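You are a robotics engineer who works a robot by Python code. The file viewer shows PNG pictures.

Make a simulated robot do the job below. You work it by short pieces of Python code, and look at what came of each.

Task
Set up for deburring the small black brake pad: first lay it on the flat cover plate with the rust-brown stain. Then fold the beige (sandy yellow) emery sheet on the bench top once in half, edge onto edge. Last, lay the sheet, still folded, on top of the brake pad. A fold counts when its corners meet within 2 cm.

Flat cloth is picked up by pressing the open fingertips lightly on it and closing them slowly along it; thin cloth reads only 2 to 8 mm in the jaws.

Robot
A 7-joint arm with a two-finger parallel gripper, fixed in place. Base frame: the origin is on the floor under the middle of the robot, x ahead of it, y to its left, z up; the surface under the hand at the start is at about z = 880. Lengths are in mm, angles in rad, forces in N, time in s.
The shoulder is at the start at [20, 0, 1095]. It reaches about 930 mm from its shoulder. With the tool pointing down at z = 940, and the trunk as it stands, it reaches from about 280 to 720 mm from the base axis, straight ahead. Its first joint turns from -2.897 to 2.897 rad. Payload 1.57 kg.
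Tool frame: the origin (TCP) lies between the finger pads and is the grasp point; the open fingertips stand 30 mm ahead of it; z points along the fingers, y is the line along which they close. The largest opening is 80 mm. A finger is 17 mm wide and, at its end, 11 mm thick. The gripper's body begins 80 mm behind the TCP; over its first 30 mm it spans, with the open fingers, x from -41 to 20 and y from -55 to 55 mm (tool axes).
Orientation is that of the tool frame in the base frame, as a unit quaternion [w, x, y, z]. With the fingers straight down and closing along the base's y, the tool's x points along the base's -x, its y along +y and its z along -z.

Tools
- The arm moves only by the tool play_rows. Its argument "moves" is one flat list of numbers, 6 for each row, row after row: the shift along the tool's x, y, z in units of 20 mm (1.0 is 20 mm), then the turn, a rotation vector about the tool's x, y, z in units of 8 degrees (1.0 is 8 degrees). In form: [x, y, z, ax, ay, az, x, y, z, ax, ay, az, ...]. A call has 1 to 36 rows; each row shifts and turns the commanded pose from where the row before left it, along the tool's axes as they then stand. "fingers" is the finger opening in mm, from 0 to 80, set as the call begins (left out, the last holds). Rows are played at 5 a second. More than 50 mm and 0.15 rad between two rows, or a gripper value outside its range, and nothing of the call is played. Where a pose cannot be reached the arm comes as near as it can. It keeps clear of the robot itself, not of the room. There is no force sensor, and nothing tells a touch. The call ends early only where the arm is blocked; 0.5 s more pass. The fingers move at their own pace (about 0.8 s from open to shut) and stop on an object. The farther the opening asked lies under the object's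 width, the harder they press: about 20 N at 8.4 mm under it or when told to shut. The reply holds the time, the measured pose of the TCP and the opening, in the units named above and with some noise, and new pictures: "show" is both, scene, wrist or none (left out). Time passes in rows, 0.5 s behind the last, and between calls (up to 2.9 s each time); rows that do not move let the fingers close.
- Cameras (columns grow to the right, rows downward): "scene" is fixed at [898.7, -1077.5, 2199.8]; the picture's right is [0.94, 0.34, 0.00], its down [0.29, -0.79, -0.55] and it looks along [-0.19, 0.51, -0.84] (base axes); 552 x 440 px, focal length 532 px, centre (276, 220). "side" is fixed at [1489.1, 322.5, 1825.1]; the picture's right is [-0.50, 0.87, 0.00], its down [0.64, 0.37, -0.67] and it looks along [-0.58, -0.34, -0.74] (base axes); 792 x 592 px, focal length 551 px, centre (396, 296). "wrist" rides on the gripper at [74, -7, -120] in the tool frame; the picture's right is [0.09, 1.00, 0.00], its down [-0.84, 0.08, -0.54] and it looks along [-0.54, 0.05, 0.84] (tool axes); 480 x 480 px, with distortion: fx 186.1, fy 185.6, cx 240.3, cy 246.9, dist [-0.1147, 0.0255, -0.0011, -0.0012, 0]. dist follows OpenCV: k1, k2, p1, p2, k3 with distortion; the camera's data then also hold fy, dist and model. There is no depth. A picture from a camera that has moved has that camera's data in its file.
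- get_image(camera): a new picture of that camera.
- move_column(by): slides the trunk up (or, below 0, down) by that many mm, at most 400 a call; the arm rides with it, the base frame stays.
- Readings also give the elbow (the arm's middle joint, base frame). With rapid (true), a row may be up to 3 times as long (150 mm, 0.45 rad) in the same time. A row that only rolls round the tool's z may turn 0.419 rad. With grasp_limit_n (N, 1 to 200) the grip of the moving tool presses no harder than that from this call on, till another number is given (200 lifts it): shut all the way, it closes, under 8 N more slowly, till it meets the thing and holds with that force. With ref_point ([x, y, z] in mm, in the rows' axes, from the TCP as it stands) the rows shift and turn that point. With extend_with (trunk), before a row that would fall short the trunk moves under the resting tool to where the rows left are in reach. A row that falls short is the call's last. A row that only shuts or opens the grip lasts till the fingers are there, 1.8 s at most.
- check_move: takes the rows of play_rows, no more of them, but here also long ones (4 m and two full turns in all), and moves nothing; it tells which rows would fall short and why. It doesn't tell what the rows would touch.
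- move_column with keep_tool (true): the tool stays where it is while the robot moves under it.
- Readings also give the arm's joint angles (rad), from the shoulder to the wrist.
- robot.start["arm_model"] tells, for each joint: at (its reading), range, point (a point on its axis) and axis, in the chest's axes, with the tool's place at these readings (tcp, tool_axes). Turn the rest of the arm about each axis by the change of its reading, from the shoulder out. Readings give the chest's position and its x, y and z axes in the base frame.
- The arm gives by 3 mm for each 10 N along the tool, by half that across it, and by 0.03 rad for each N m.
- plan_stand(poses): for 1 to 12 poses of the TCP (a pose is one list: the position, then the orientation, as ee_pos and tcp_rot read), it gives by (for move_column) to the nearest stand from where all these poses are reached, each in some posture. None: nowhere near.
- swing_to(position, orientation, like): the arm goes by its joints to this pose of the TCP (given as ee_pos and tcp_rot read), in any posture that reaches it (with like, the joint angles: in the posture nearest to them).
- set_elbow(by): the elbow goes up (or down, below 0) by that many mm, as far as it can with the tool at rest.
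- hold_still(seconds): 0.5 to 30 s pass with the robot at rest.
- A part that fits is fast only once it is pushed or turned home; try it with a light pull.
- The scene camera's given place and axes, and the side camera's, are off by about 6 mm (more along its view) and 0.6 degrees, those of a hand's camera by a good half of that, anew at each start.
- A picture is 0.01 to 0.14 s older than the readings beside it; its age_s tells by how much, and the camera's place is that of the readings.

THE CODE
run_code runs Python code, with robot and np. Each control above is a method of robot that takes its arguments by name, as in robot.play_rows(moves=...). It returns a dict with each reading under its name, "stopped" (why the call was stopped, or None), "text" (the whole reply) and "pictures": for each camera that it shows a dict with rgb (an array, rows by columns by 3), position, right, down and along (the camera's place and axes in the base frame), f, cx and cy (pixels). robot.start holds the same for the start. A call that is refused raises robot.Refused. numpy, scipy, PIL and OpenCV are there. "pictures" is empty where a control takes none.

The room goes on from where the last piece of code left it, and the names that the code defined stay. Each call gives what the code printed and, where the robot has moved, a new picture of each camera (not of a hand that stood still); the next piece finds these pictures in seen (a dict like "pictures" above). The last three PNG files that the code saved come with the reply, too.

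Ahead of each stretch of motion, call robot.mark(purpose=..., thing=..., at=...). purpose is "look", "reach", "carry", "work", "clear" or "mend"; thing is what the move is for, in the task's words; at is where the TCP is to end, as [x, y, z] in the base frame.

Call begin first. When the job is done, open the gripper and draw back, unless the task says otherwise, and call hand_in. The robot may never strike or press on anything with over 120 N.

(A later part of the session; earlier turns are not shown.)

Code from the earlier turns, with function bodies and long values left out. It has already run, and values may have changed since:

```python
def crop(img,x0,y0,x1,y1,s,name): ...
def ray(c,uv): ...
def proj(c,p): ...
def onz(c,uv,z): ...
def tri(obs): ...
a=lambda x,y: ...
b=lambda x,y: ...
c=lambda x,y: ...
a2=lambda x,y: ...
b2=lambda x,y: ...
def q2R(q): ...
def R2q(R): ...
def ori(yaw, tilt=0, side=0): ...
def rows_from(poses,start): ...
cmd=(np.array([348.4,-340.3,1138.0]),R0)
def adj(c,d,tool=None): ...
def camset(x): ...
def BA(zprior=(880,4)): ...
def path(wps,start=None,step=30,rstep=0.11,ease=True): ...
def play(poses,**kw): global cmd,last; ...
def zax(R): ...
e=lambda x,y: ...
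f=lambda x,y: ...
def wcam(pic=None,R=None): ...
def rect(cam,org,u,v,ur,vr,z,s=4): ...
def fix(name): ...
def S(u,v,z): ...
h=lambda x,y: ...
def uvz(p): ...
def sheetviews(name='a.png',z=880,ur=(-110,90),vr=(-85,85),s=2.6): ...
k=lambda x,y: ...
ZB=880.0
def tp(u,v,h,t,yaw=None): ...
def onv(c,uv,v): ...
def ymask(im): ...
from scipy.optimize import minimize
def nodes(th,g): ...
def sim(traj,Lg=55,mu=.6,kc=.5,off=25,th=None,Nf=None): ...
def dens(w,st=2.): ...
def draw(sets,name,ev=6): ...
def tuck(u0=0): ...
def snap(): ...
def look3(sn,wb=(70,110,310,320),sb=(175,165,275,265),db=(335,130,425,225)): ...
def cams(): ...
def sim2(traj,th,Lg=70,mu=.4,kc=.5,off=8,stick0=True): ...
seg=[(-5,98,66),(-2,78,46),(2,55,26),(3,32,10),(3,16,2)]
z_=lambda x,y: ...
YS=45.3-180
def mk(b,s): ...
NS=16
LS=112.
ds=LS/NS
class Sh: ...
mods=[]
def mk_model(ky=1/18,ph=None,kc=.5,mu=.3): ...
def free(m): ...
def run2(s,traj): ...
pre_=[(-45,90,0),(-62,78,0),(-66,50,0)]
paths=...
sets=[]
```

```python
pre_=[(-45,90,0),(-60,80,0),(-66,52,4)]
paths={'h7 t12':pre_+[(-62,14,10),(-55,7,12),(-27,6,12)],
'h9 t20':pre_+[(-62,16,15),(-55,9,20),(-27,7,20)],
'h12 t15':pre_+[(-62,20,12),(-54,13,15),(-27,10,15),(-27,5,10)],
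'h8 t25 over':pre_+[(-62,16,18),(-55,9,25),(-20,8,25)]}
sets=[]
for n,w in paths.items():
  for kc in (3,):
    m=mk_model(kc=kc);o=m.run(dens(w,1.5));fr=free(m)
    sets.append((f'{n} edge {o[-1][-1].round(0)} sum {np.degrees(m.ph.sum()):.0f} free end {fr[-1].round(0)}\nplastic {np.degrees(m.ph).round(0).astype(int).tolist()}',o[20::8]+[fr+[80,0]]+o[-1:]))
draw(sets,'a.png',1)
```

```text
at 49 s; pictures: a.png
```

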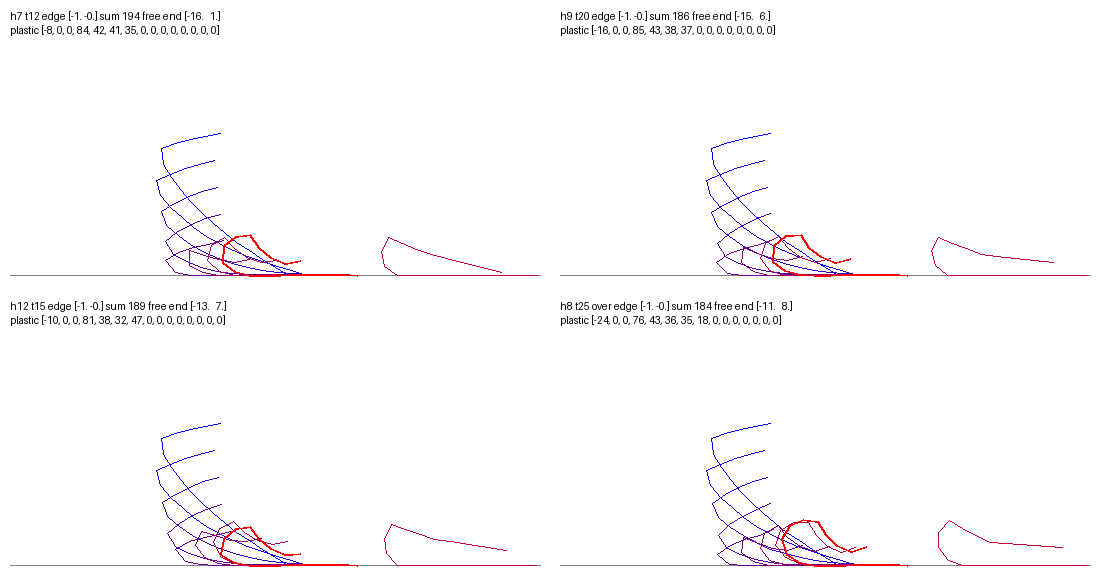

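```python
robot.mark(purpose='work',thing='beige emery sheet',at=[float(v) for v in tp(-27,20,6,12)[0]])
ps=path([tp(-60,20,80,0,YS+1.5),tp(-66,20,52,4,YS+.5),tp(-62,20,22,11,YS+.5),tp(-54,20,13,14,YS+.5)],step=10)
print(len(ps),robot.check_move(moves=rows_from(ps,cmd))['text'])
r=play(ps)
sn=snap();look3(sn,wb=(140,120,360,320),sb=(185,185,265,255),db=(335,160,415,220))
```

```text
11 every row is in reach
t 51.2 pos [454.3, -355.5, 923.1] err [ 1.2 -0.5  1. ] [-0.   0.1  0.3] open 1.5 stopped None q [0.38, 0.688, -0.408, 1.721, 0.438, 0.571, 1.323]
at 51 s; pictures: scene, wrist, side, a.png, b.png, c.png
```

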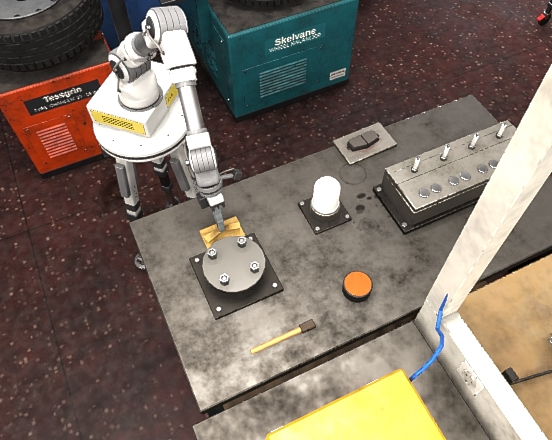

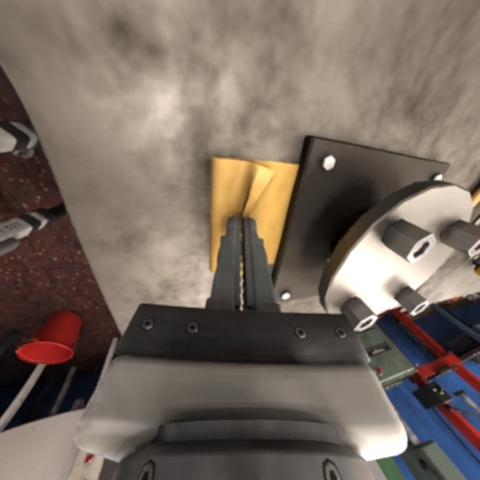

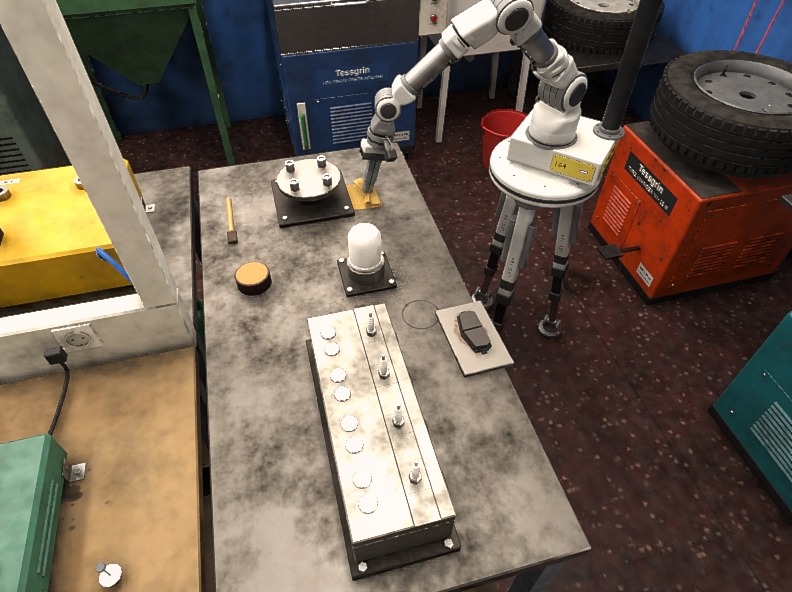

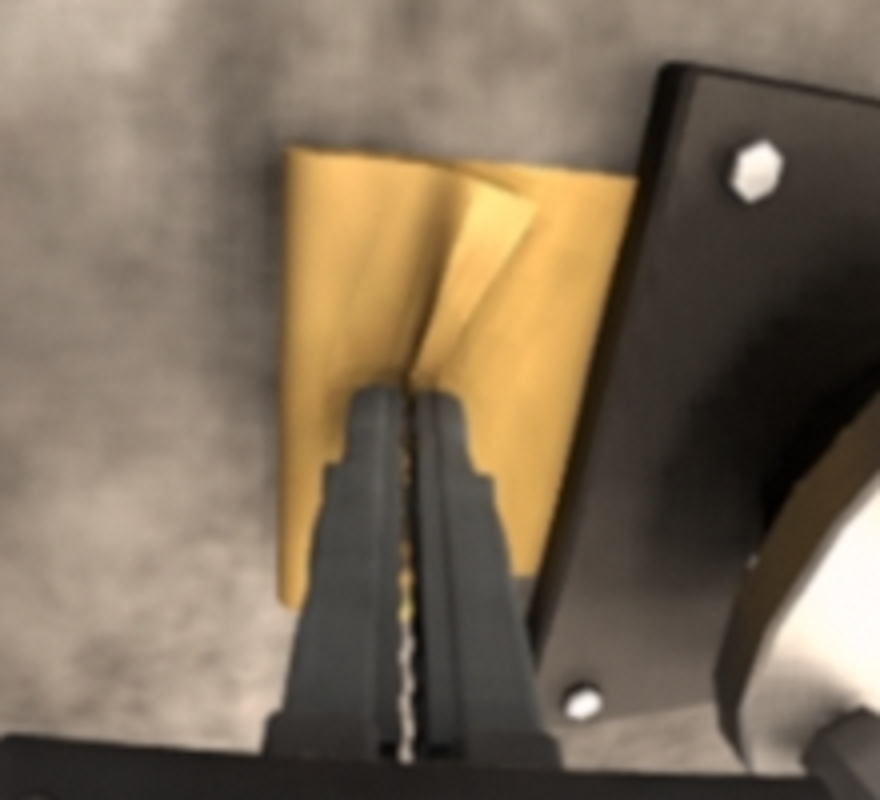

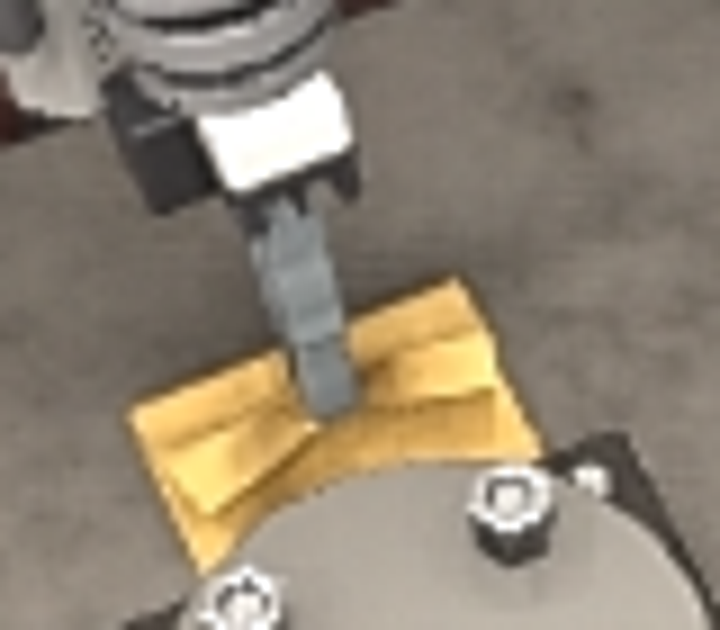

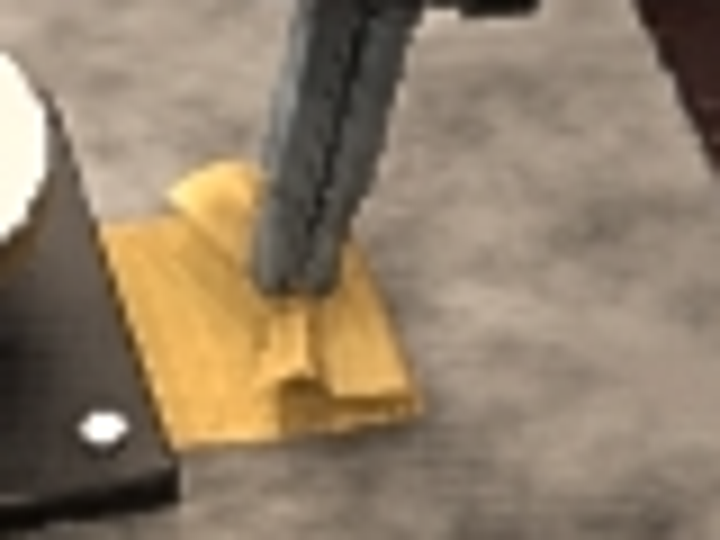

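```python
cw,cs,cd=cams()
w_,s_,d_=mk((140,120),4),mk((185,185),9),mk((335,160),9)
for n,o in {'A':[(cw,w_(638,180)),(cd,d_(173,448))],'B':[(cw,w_(537,204)),(cs,s_(497,383))],'C':[(cs,s_(208,516)),(cd,d_(165,196))]}.items():
    p,res=tri(o);print(n,uvz(p),res)
print('D',uvz(onz(cw,w_(533,577),879.5)))
r=play(path([tp(-40,20,10.5,15,YS+.5),tp(-28,20,8.5,15,YS+.5)],step=5))
sn=snap();look3(sn,wb=(140,120,360,320),sb=(185,185,265,255),db=(335,160,415,220))
```

```text
A [ -3.5  76.  882.9] [array([-1.2, -1.1]), array([-0.4, -0.3])]
B [-31.6  70.8 896. ] [array([ 0.3, -0.7]), array([-0.2,  0. ])]
C [-26.2 -30.7 894.1] [array([0.1, 0.1]), array([ 0.1, -0.1])]
D [ -3.  -41.3 879.5]
t 53.4 pos [473.0, -372.5, 918.1] err [1.8 0.5 0.6] [ 0.1 -0.1  0.2] open 1.5 stopped None q [0.4, 0.744, -0.4, 1.634, 0.449, 0.585, 1.325]
at 53 s; pictures: scene, wrist, side, a.png, b.png, c.png
```

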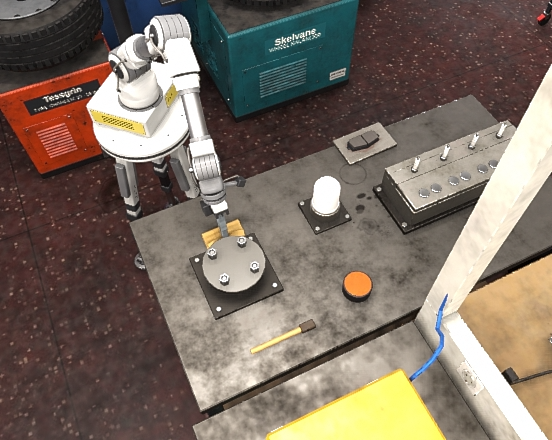

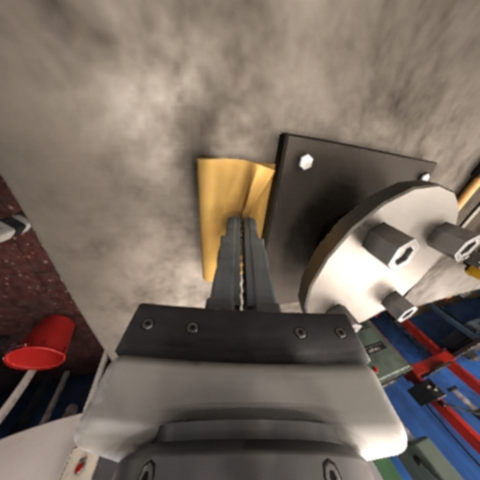

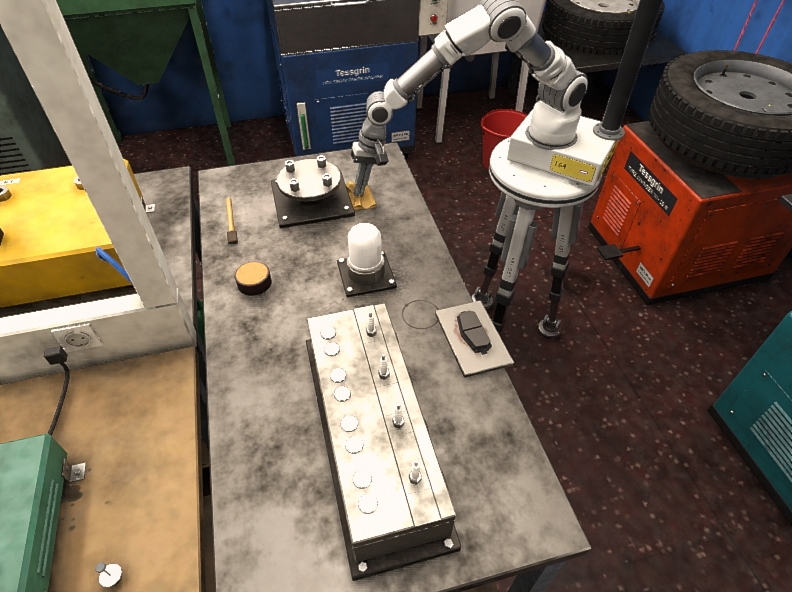

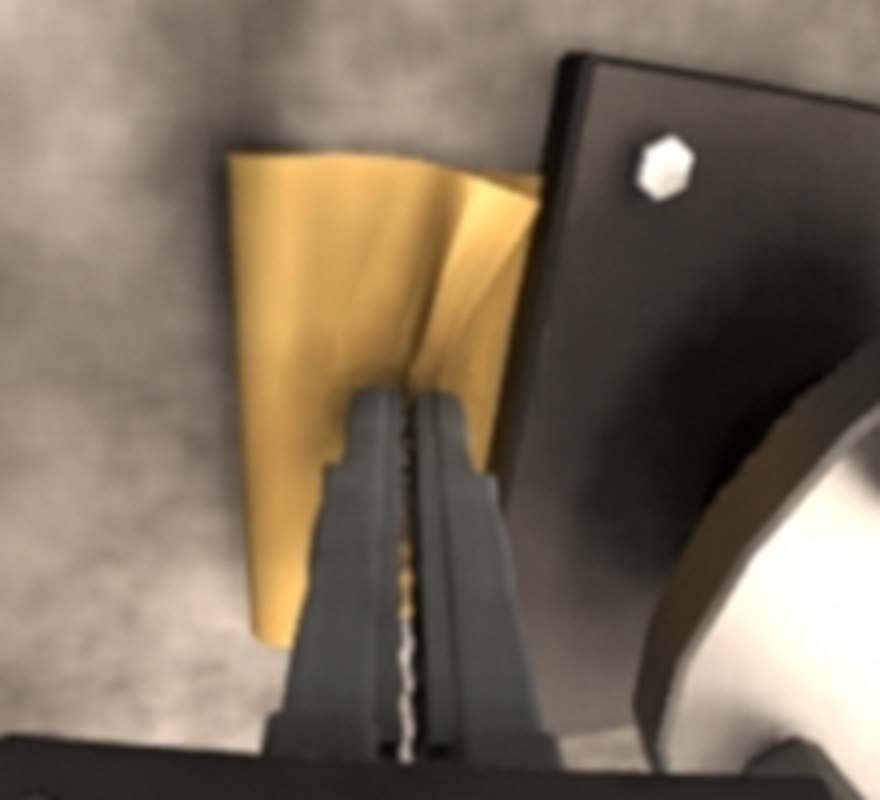

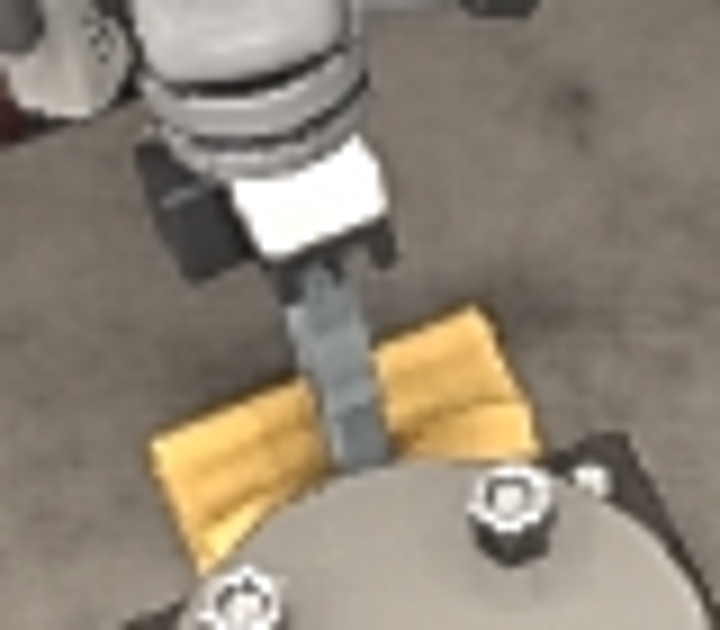

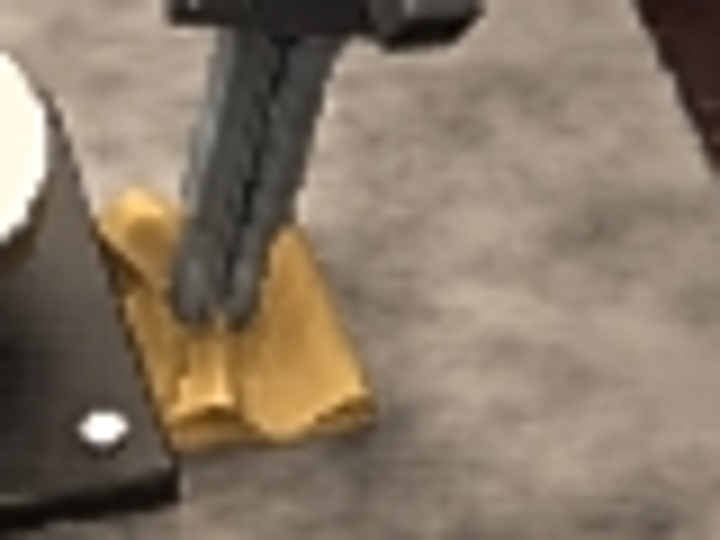

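```python
cw,cs,cd=cams()
for n,o in {'A':[(cw,w_(543,178)),(cd,d_(173,450))],'B':[(cw,w_(541,204)),(cd,d_(170,422))],'Kn':[(cw,w_(229,155)),(cd,d_(368,402)),(cs,s_(475,307))],'Kf':[(cw,w_(254,635)),(cs,s_(149,445))]}.items():
    p,res=tri(o);print(n,uvz(p),res)
print('C',onv(cd,d_(98,226),-31))
crop(seen['side']['rgb'],342,176,382,214,26,'a.png')
print([onv(cd,mk((335,160),9)(*p),76).round(0).tolist() for p in [(232,408),(250,425),(280,440),(310,423),(335,404),(360,396),(376,412),(360,428)]])
```

```text
A [ -2.9  76.4 882.8] [array([-1.8, -1.4]), array([-0.6, -0.4])]
B [ -4.3  71.6 888.7] [array([-0.9, -0.7]), array([-0.3, -0.2])]
Kn [-65.7  77.3 888.4] [array([ 1.1, -1.1]), array([ 0.4, -0.2]), array([-0.2,  0.3])]
Kf [-62.2 -37.9 890.6] [array([ 0.3, -0.3]), array([-0.1, -0.1])]
C [ -4.1 -31.  886.2]
[[-23.0, 76.0, 893.0], [-28.0, 76.0, 885.0], [-37.0, 76.0, 878.0], [-47.0, 76.0, 882.0], [-55.0, 76.0, 888.0], [-62.0, 76.0, 890.0], [-67.0, 76.0, 883.0], [-62.0, 76.0, 877.0]]
at 53 s; pictures: a.png
```

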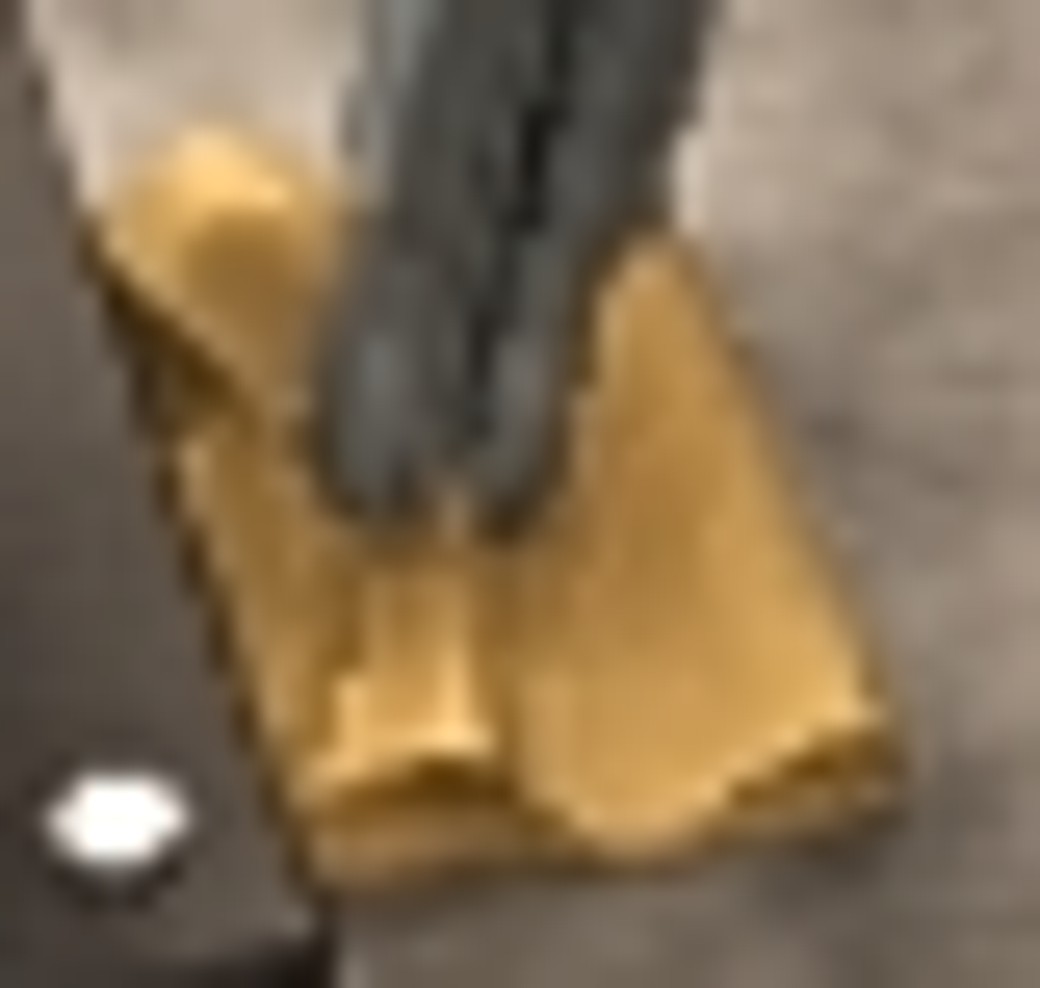

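```python
r=play(path([tp(-29,20,4.5,4,YS+.5)],step=4,rstep=.08))
robot.mark(purpose='clear',thing='beige emery sheet',at=[float(v) for v in tp(-36,20,36,0)[0]])
r=play([cmd],fingers=16)
r=play(path([tp(-30,20,20,2,YS+.5),tp(-38,20,38,0,YS+.5)],step=12))
sn=snap();look3(sn,wb=(140,120,360,320),sb=(185,185,265,255),db=(335,160,415,220))
```

```text
t 54.8 pos [474.2, -375.4, 913.7] err [-0.4  0.8 -0.7] [0.1 0.1 0.3] open 1.5 stopped None q [0.424, 0.853, -0.424, 1.412, 0.403, 0.892, 1.384]
t 55.4 pos [474.3, -375.2, 913.6] err [-0.3  1.  -0.8] [0.1 0.1 0.3] open 16.0 stopped None q [0.424, 0.853, -0.424, 1.412, 0.403, 0.892, 1.386]
t 56.8 pos [470.3, -370.8, 949.1] err [0.6 0.6 1.1] [-0.3  0.   0.4] open 16.0 stopped None q [0.421, 0.826, -0.445, 1.354, 0.37, 1.044, 1.412]
at 57 s; pictures: scene, wrist, side, a.png, b.png, c.png
```

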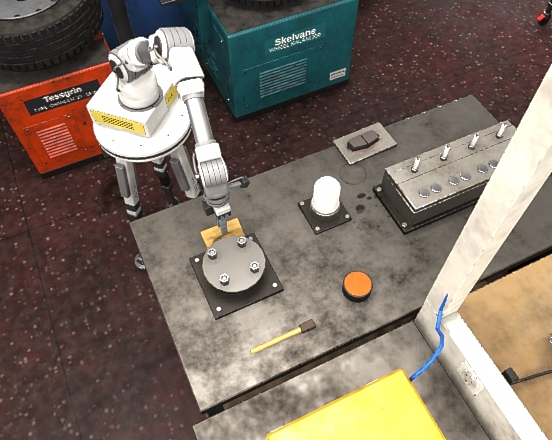

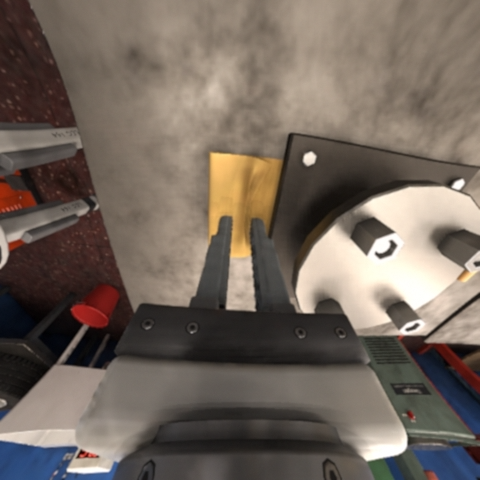

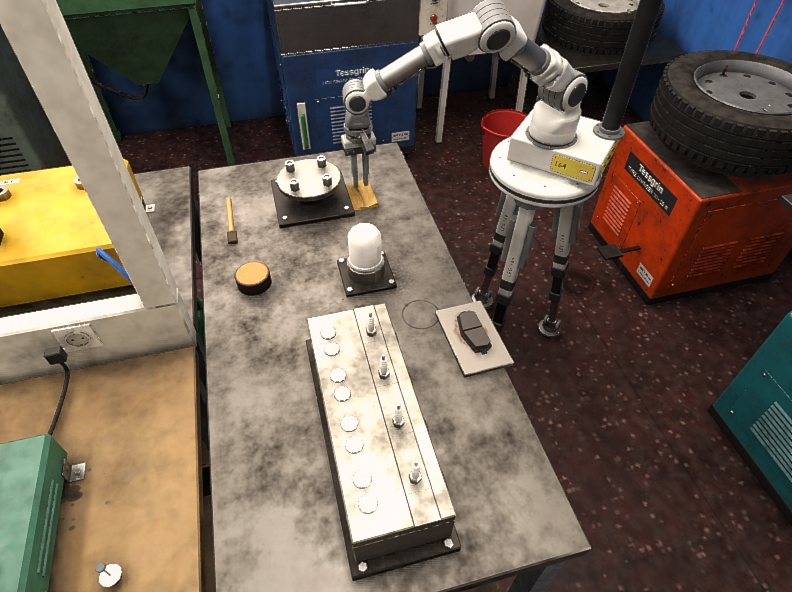

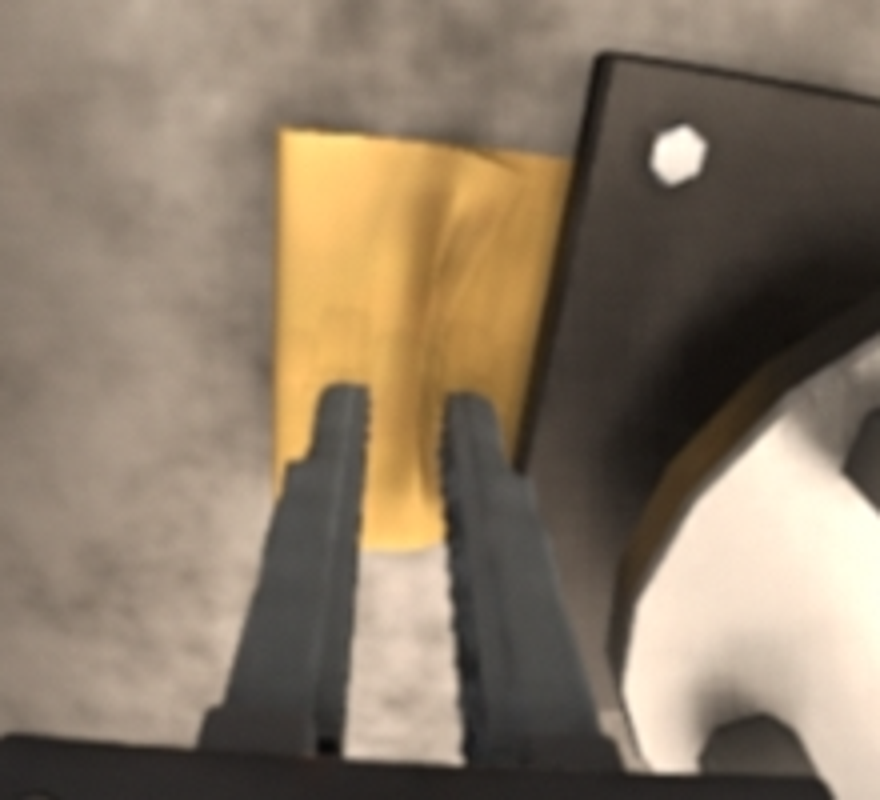

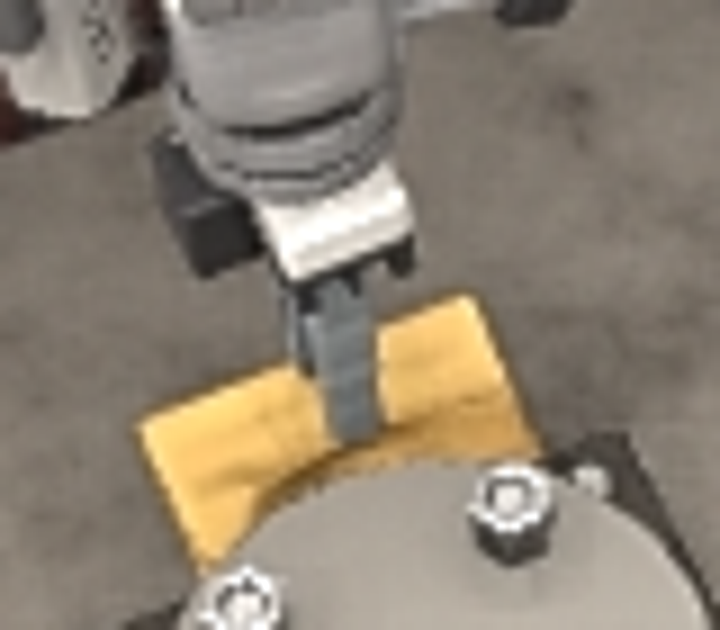

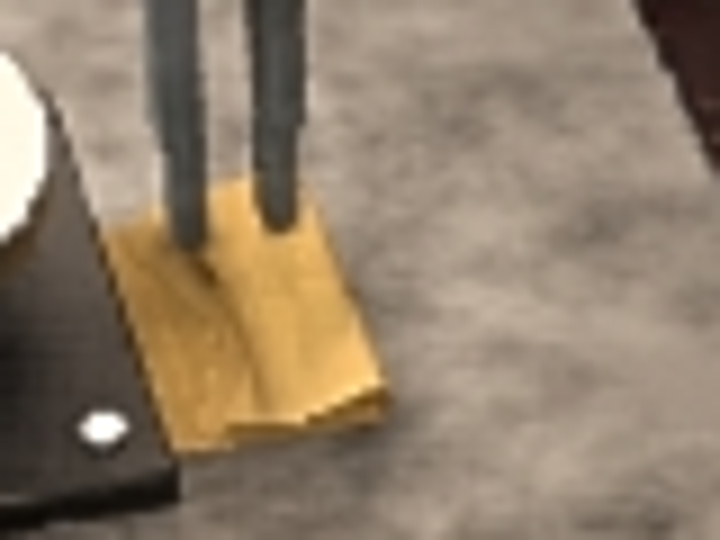

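```python
def avg(name,n=6):
    ps=[robot.get_image(camera=name)['pictures'][name] for i in range(n)];p=dict(ps[-1]);p['rgb']=np.mean([np.asarray(q['rgb'],float) for q in ps],0);return p
def enh(p,box,s,name,lo=None,hi=None):
    im=np.asarray(p['rgb'],float);sub=im[box[1]:box[3],box[0]:box[2]];m=ymask(sub);g=im.sum(2);v=sub.sum(2)[m]
    lo=lo or np.percentile(v,1)-15;hi=hi or np.percentile(v,99.5)
    g=np.clip((g-lo)/(hi-lo),0,1)*255;out=np.dstack([g,g,g]);out[~ymask(im),0]*=.55
    crop(out,*box,s,name)
aw_,ad_,as_=avg('wrist'),avg('side'),avg('scene')
enh(aw_,(200,142,300,267),8,'a.png');enh(ad_,(342,174,386,214),24,'b.png');enh(as_,(196,212,250,252),20,'c.png')
```

```text
at 57 s; pictures: a.png, b.png, c.png
```

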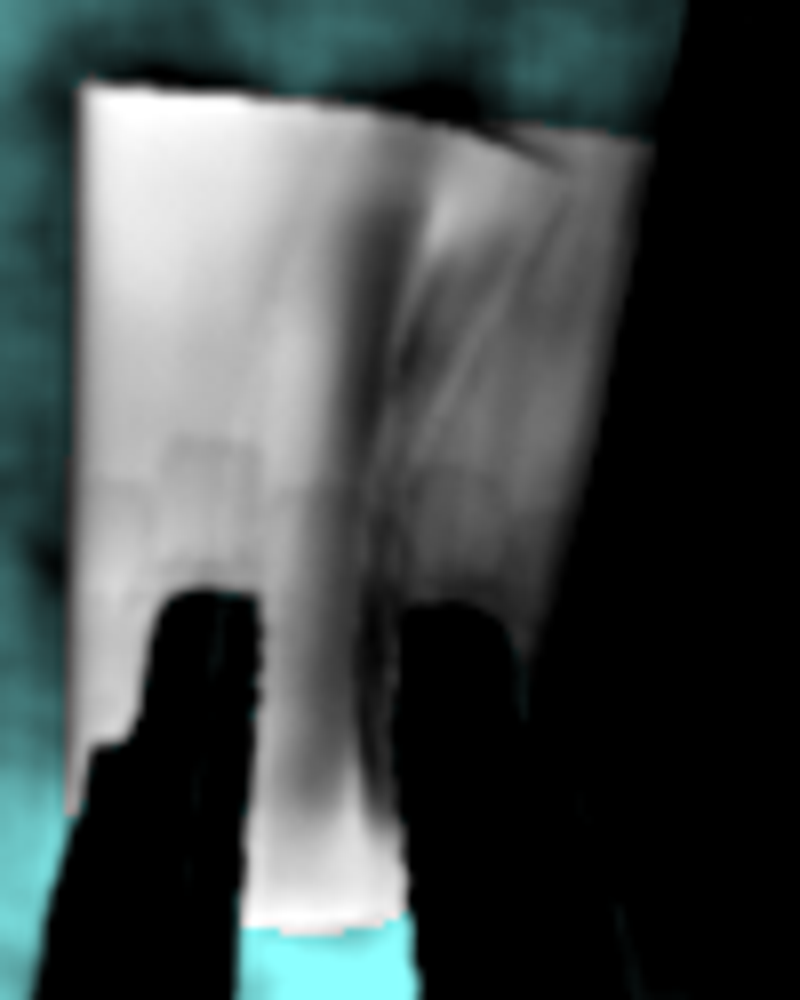

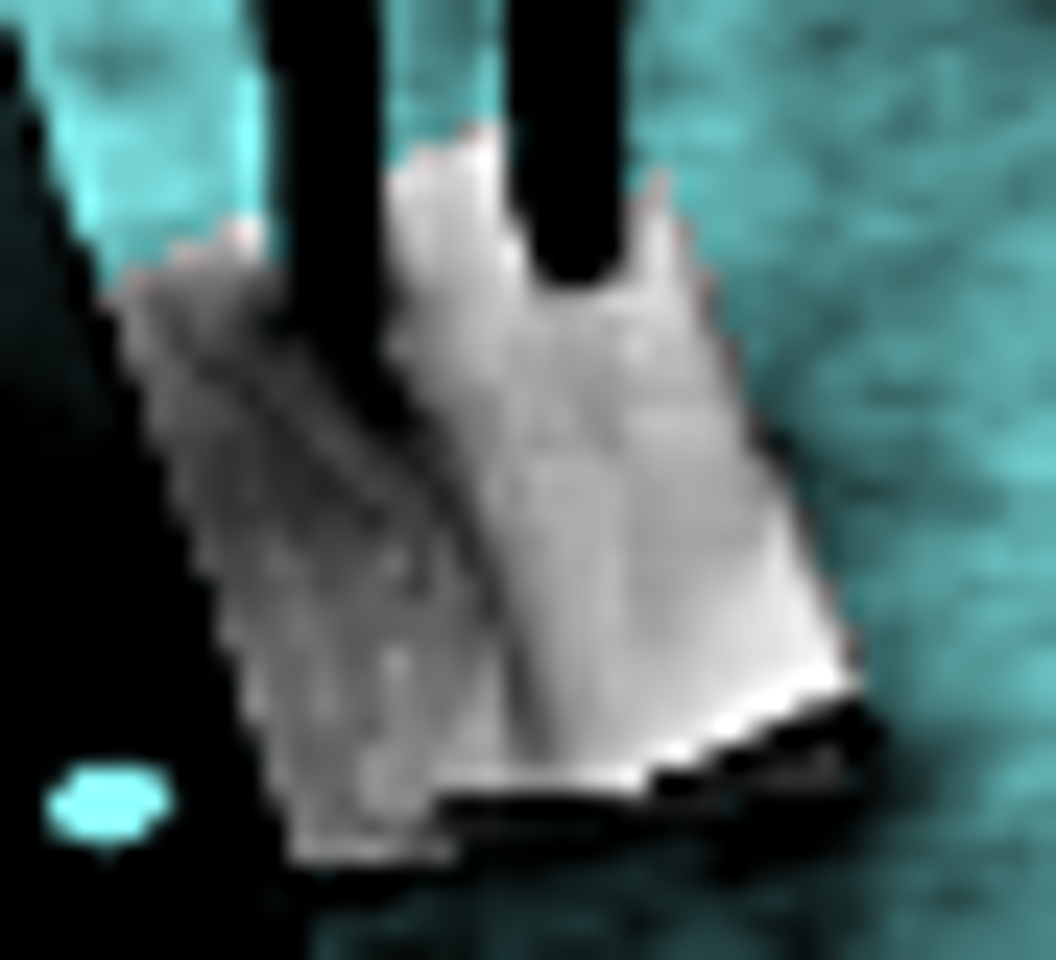

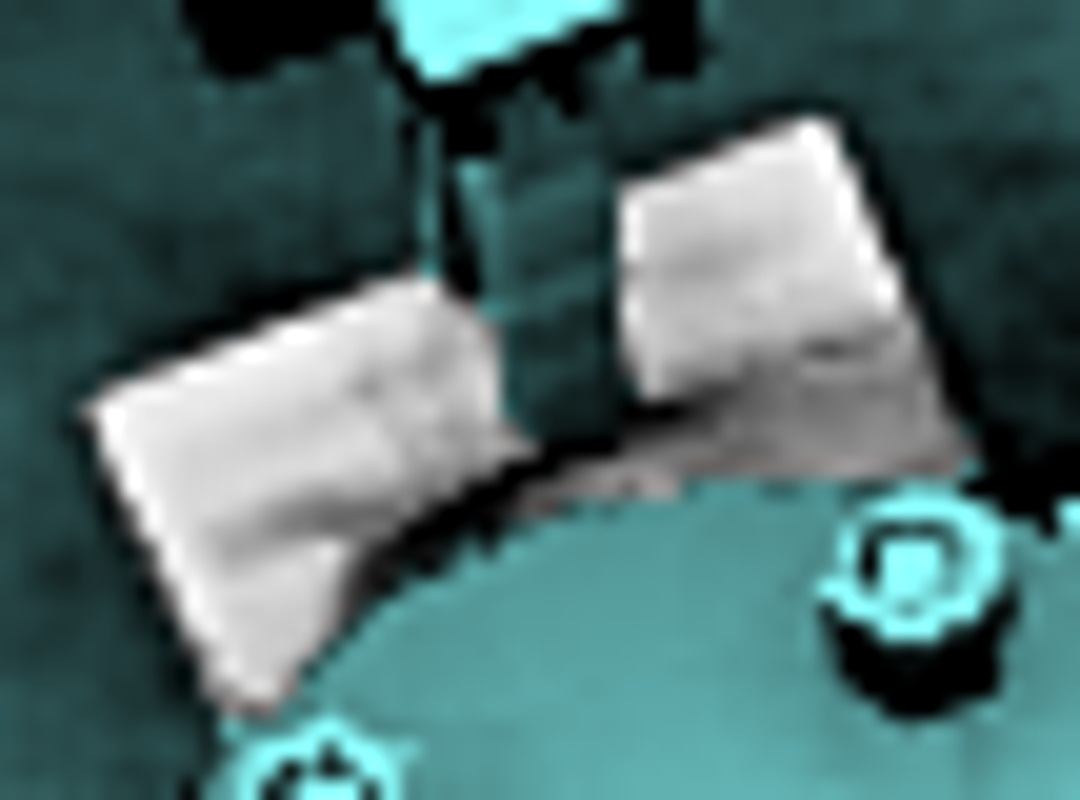

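```python
cw,cs,cd=cams()
w_,d_,s_=mk((200,142),8),mk((342,174),24),mk((196,212),20)
for n,o in {'A':[(cw,w_(655,143)),(cd,d_(290,865))],'B':[(cw,w_(578,175)),(cd,d_(385,815))],'Kn':[(cw,w_(78,80)),(cd,d_(865,690)),(cs,s_(828,112))],'apexN':[(cw,w_(445,125)),(cd,d_(510,788))]}.items():
    p,res=tri(o);print(n,uvz(p),res)
print('A',uvz(onz(cw,w_(655,143),879.5)),'B',uvz(onz(cw,w_(578,175),881)))
print('Kf',uvz(onz(cs,s_(82,408),890)),'C?',uvz(onz(cs,s_(265,712),881)),uvz(onz(cd,d_(160,285),881)),'D',uvz(onz(cd,d_(105,292),879.5)))
print('top edge',[uvz(onz(cw,w_(*p),881)).round(0).tolist() for p in [(578,175),(520,280),(460,390),(415,470),(405,560)]])
print('ridge',[uvz(onz(cw,w_(*p),889)).round(0).tolist() for p in [(440,150),(405,290),(375,450),(358,600),(355,760)]])
print('near profile',[onv(cd,d_(*p),76).round(0).tolist() for p in [(385,815),(450,793),(520,790),(640,790),(720,745),(800,705),(865,690),(885,735),(850,790)]])
```

```text
A [ -4.5  76.1 880.7] [array([0.3, 0.2]), array([0.1, 0. ])]
B [-14.9  72.1 883. ] [array([-1.1, -0.6]), array([-0.4, -0.1])]
Kn [-70.8  77.6 892.6] [array([ 1.8, -0.4]), array([0.1, 0.2]), array([-0.5, -0.4])]
apexN [-30.3  75.7 886.1] [array([0.5, 0.2]), array([0.2, 0. ])]
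A [ -4.5  76.1 879.5] B [-13.5  71.4 881. ]
Kf [-70.5 -38.9 890. ] C? [-16.8 -32.8 881. ] [-12.1 -32.6 881. ] D [ -5.9 -34.9 879.5]
top edge [[-13.0, 71.0, 881.0], [-18.0, 58.0, 881.0], [-24.0, 43.0, 881.0], [-28.0, 32.0, 881.0], [-28.0, 19.0, 881.0]]
ridge [[-31.0, 73.0, 889.0], [-33.0, 57.0, 889.0], [-34.0, 37.0, 889.0], [-34.0, 16.0, 889.0], [-32.0, -8.0, 889.0]]
near profile [[-15.0, 76.0, 886.0], [-23.0, 76.0, 887.0], [-31.0, 76.0, 886.0], [-45.0, 76.0, 883.0], [-54.0, 76.0, 888.0], [-63.0, 76.0, 891.0], [-71.0, 76.0, 892.0], [-73.0, 76.0, 885.0], [-69.0, 76.0, 878.0]]
at 57 s; pictures: none, as the robot has not moved
```

```python
def tq(u,v,h,lean,side,yaw=None):
    R=ori(YS+.5 if yaw is None else yaw,-lean,side);return (S(u,v,ZB+h)-30*zax(R),R)
gp=tq(-33.5,19,3.6,10,2)
# reach at the pad
Rf=ori(47-180,-10,11);ft=np.array([767,94,912.]);fp=(ft-30*zax(Rf),Rf)
print(robot.check_move(moves=rows_from([gp,(np.array([560,-170,1030.]),Rf),(fp[0]+[0,0,35],Rf),fp],cmd))['text'])
robot.mark(purpose='reach',thing='beige emery sheet, folded',at=[float(v) for v in gp[0]])
r=play(path([tq(-34,19,18,9,2),gp],step=9,rstep=.07),fingers=22)
sn=snap();look3(sn,wb=(170,130,320,290),sb=(185,185,265,255),db=(335,160,415,220))
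```

```text
every row is in reach
t 58.4 pos [468.8, -379.2, 913.2] err [ 1.  -1.   0.1] [0.  0.3 0.1] open 21.7 stopped None q [0.562, 0.85, -0.328, 1.4, 0.518, 0.955, 1.246]
at 58 s; pictures: scene, wrist, side, a.png, b.png, c.png
```

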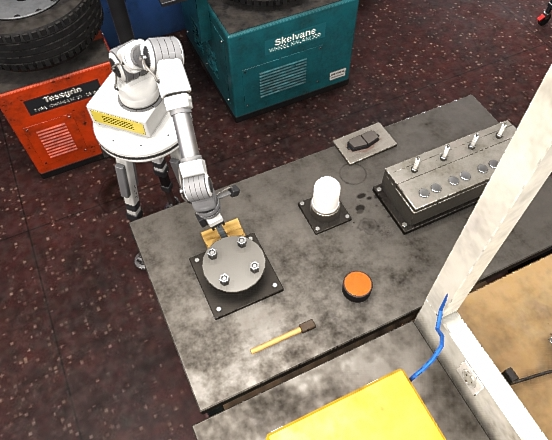

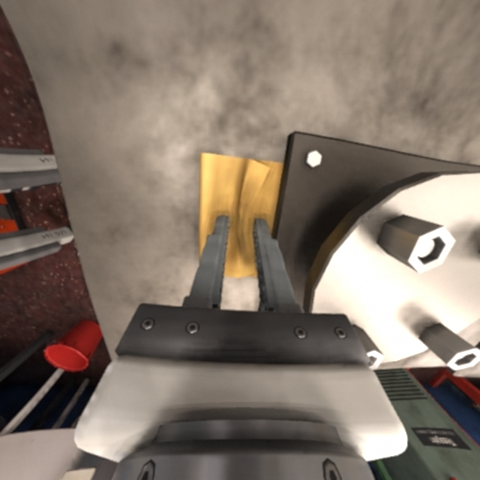

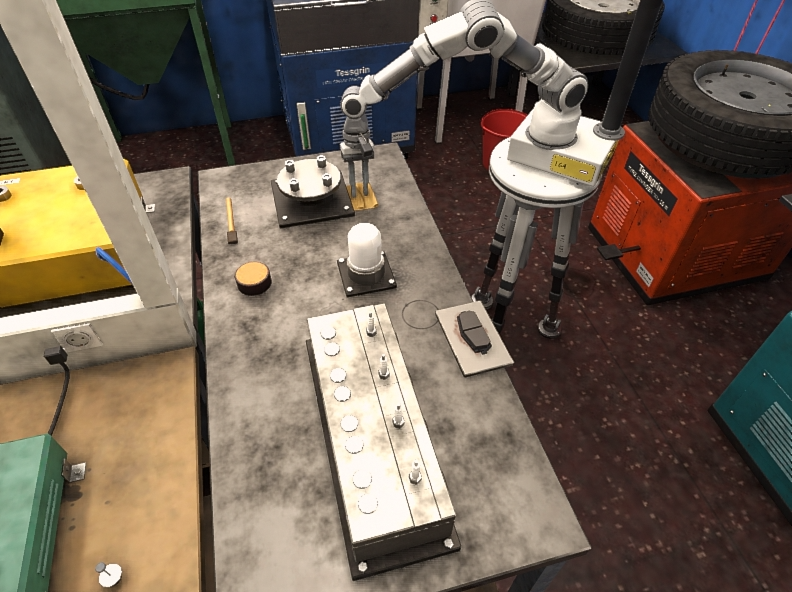

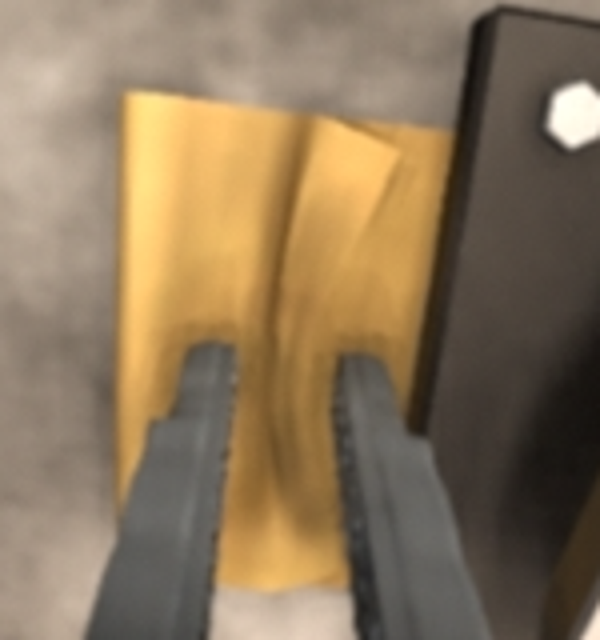

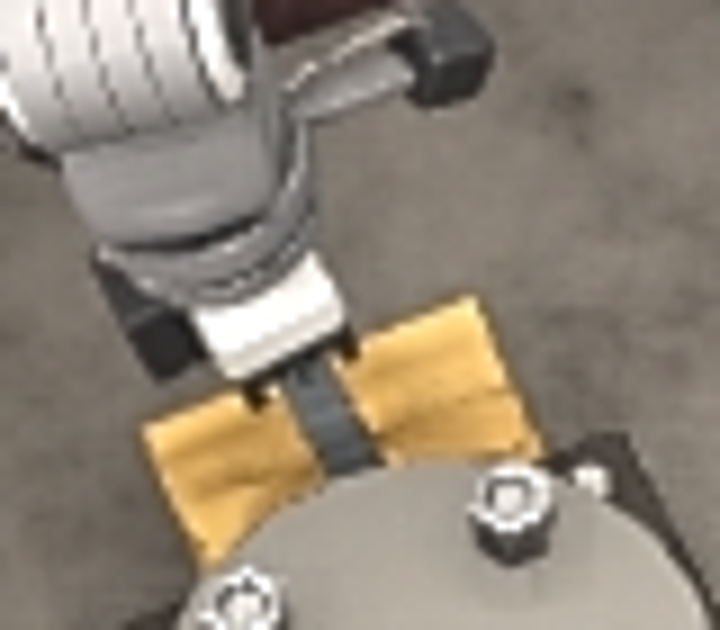

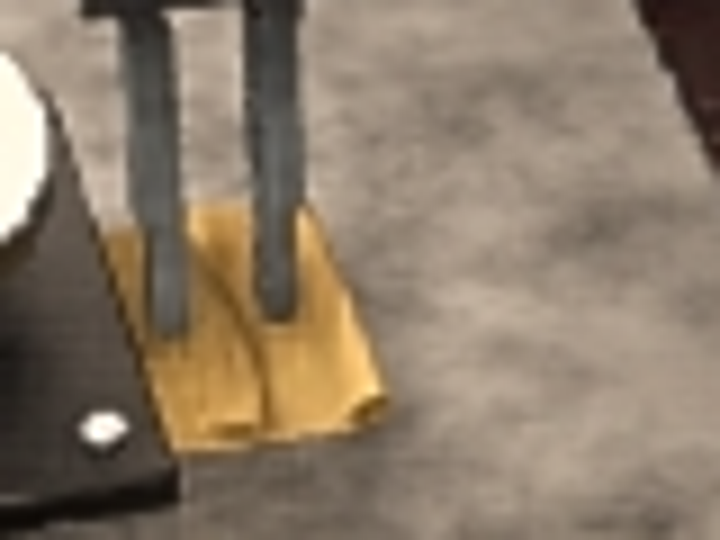

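```python
r=play([cmd]*3,fingers=0,grasp_limit_n=7.5)
if r['opening']>0.8:
    robot.mark(purpose='carry',thing='beige emery sheet, folded',at=[float(v) for v in fp[0]])
    r=play(path([tq(-40,20,14,10,2),tq(-55,26,36,10,2)],step=10))
sn=snap();look3(sn,wb=(170,130,320,290),sb=(185,185,265,255),db=(335,160,415,220))
```

```text
t 60.4 pos [468.8, -378.9, 912.9] err [ 1.  -0.7 -0.2] [-0.1  0.2  0. ] open 1.6 stopped None q [0.562, 0.852, -0.33, 1.396, 0.517, 0.956, 1.248]
t 62.0 pos [458.2, -358.6, 946.2] err [ 0.8 -0.5  0.7] [-0.1  0.2  0. ] open 1.6 stopped None q [0.525, 0.75, -0.346, 1.487, 0.499, 0.963, 1.264]
at 62 s; pictures: scene, wrist, side, a.png, b.png, c.png
```

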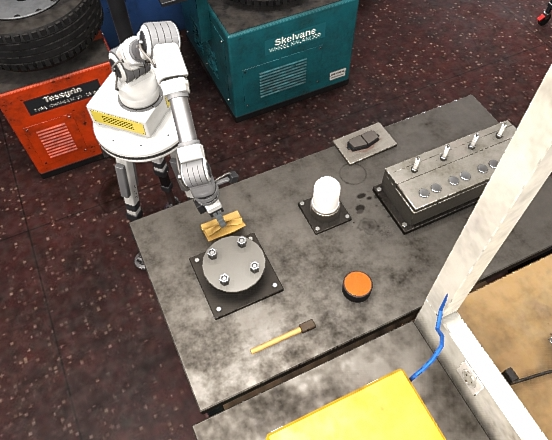

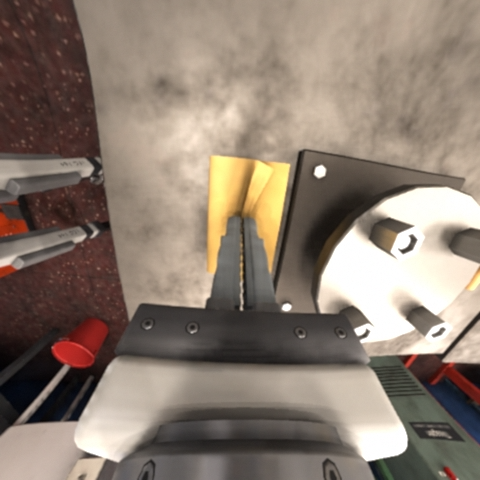

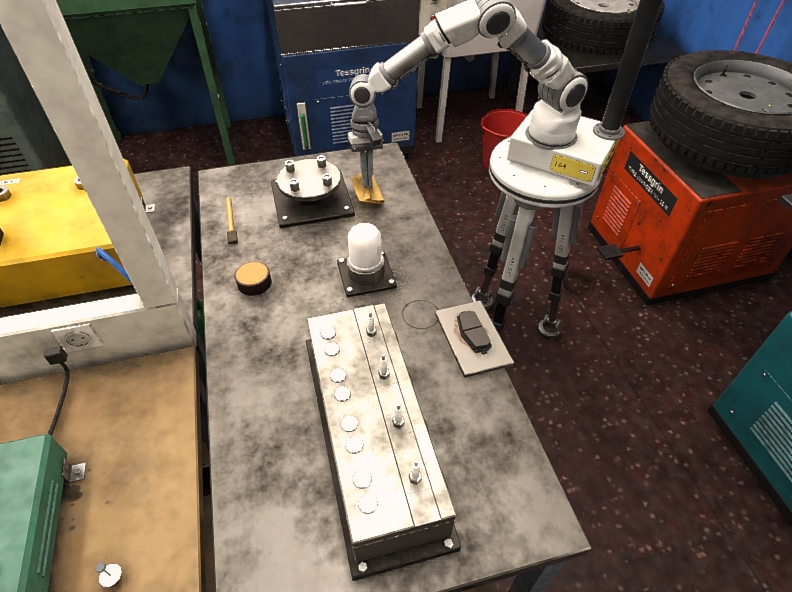

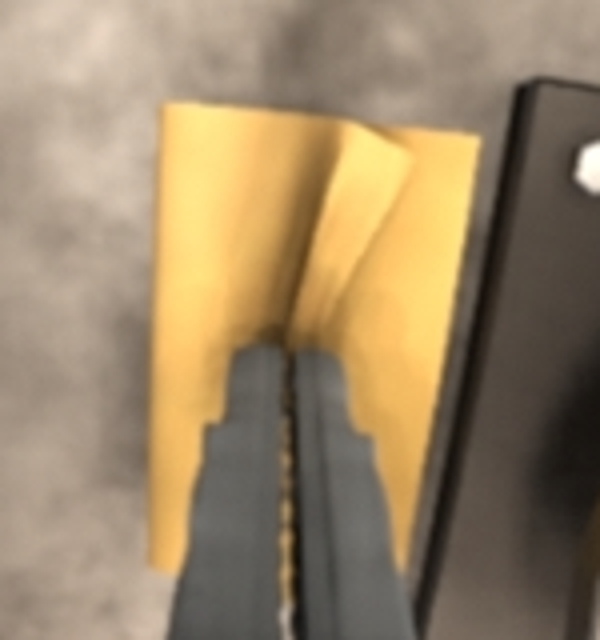

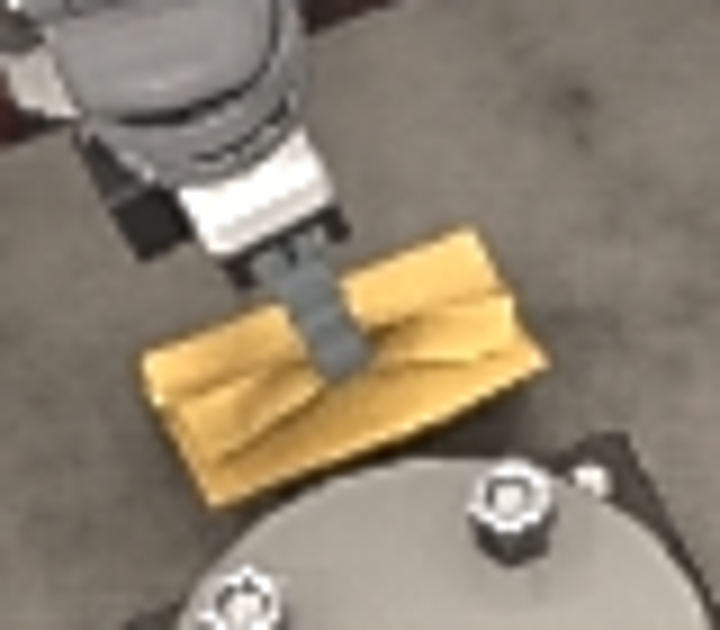

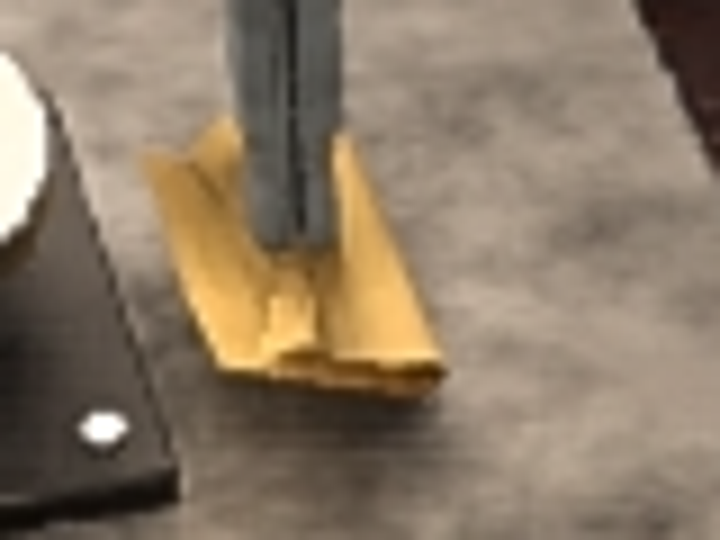

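```python
cw,cs,cd=cams()
w_,s_,d_=mk((170,130),4),mk((185,185),9),mk((335,160),9)
G={}
for n,o in {'A':[(cw,w_(481,135)),(cd,d_(218,371)),(cs,s_(551,366))],'B':[(cw,w_(415,156)),(cd,d_(268,362)),(cs,s_(516,343))],'D':[(cs,s_(214,508)),(cd,d_(139,157))],'C':[(cs,s_(213,468)),(cd,d_(186,159))],
 'Kn':[(cw,w_(163,102)),(cd,d_(445,368)),(cs,s_(472,229))],'Kf':[(cw,w_(150,565)),(cs,s_(141,359))]}.items():
    p,res=tri(o);G[n]=p;print(n,uvz(p),res)
print('gaps',np.linalg.norm(G['A']-G['B']),np.linalg.norm(G['C']-G['D']))
crop(seen['scene']['rgb'],335,118,400,168,14,'a.png');crop(seen['side']['rgb'],435,298,515,378,11,'b.png')
```

```text
A [-18.4  85.1 914.5] [array([ 0.7, -0.7]), array([0.2, 0. ]), array([-0.2,  0.1])]
B [-32.9  79.6 911.5] [array([-1.4, -1.2]), array([-0.4, -0.2]), array([-0. ,  0.1])]
D [-18.5 -29.8 910.5] [array([0. , 0.1]), array([ 0.1, -0. ])]
C [-32.2 -24.8 910.7] [array([0., 0.]), array([ 0.1, -0. ])]
Kn [-86.   85.5 902.5] [array([-0.2, -1.3]), array([-0.1,  0. ]), array([-0.3,  0.1])]
Kf [-84.6 -29.6 904. ] [array([-0.2,  0.2]), array([0.1, 0.1])]
gaps 15.772207704840564 14.627597850886657
at 62 s; pictures: a.png, b.png
```

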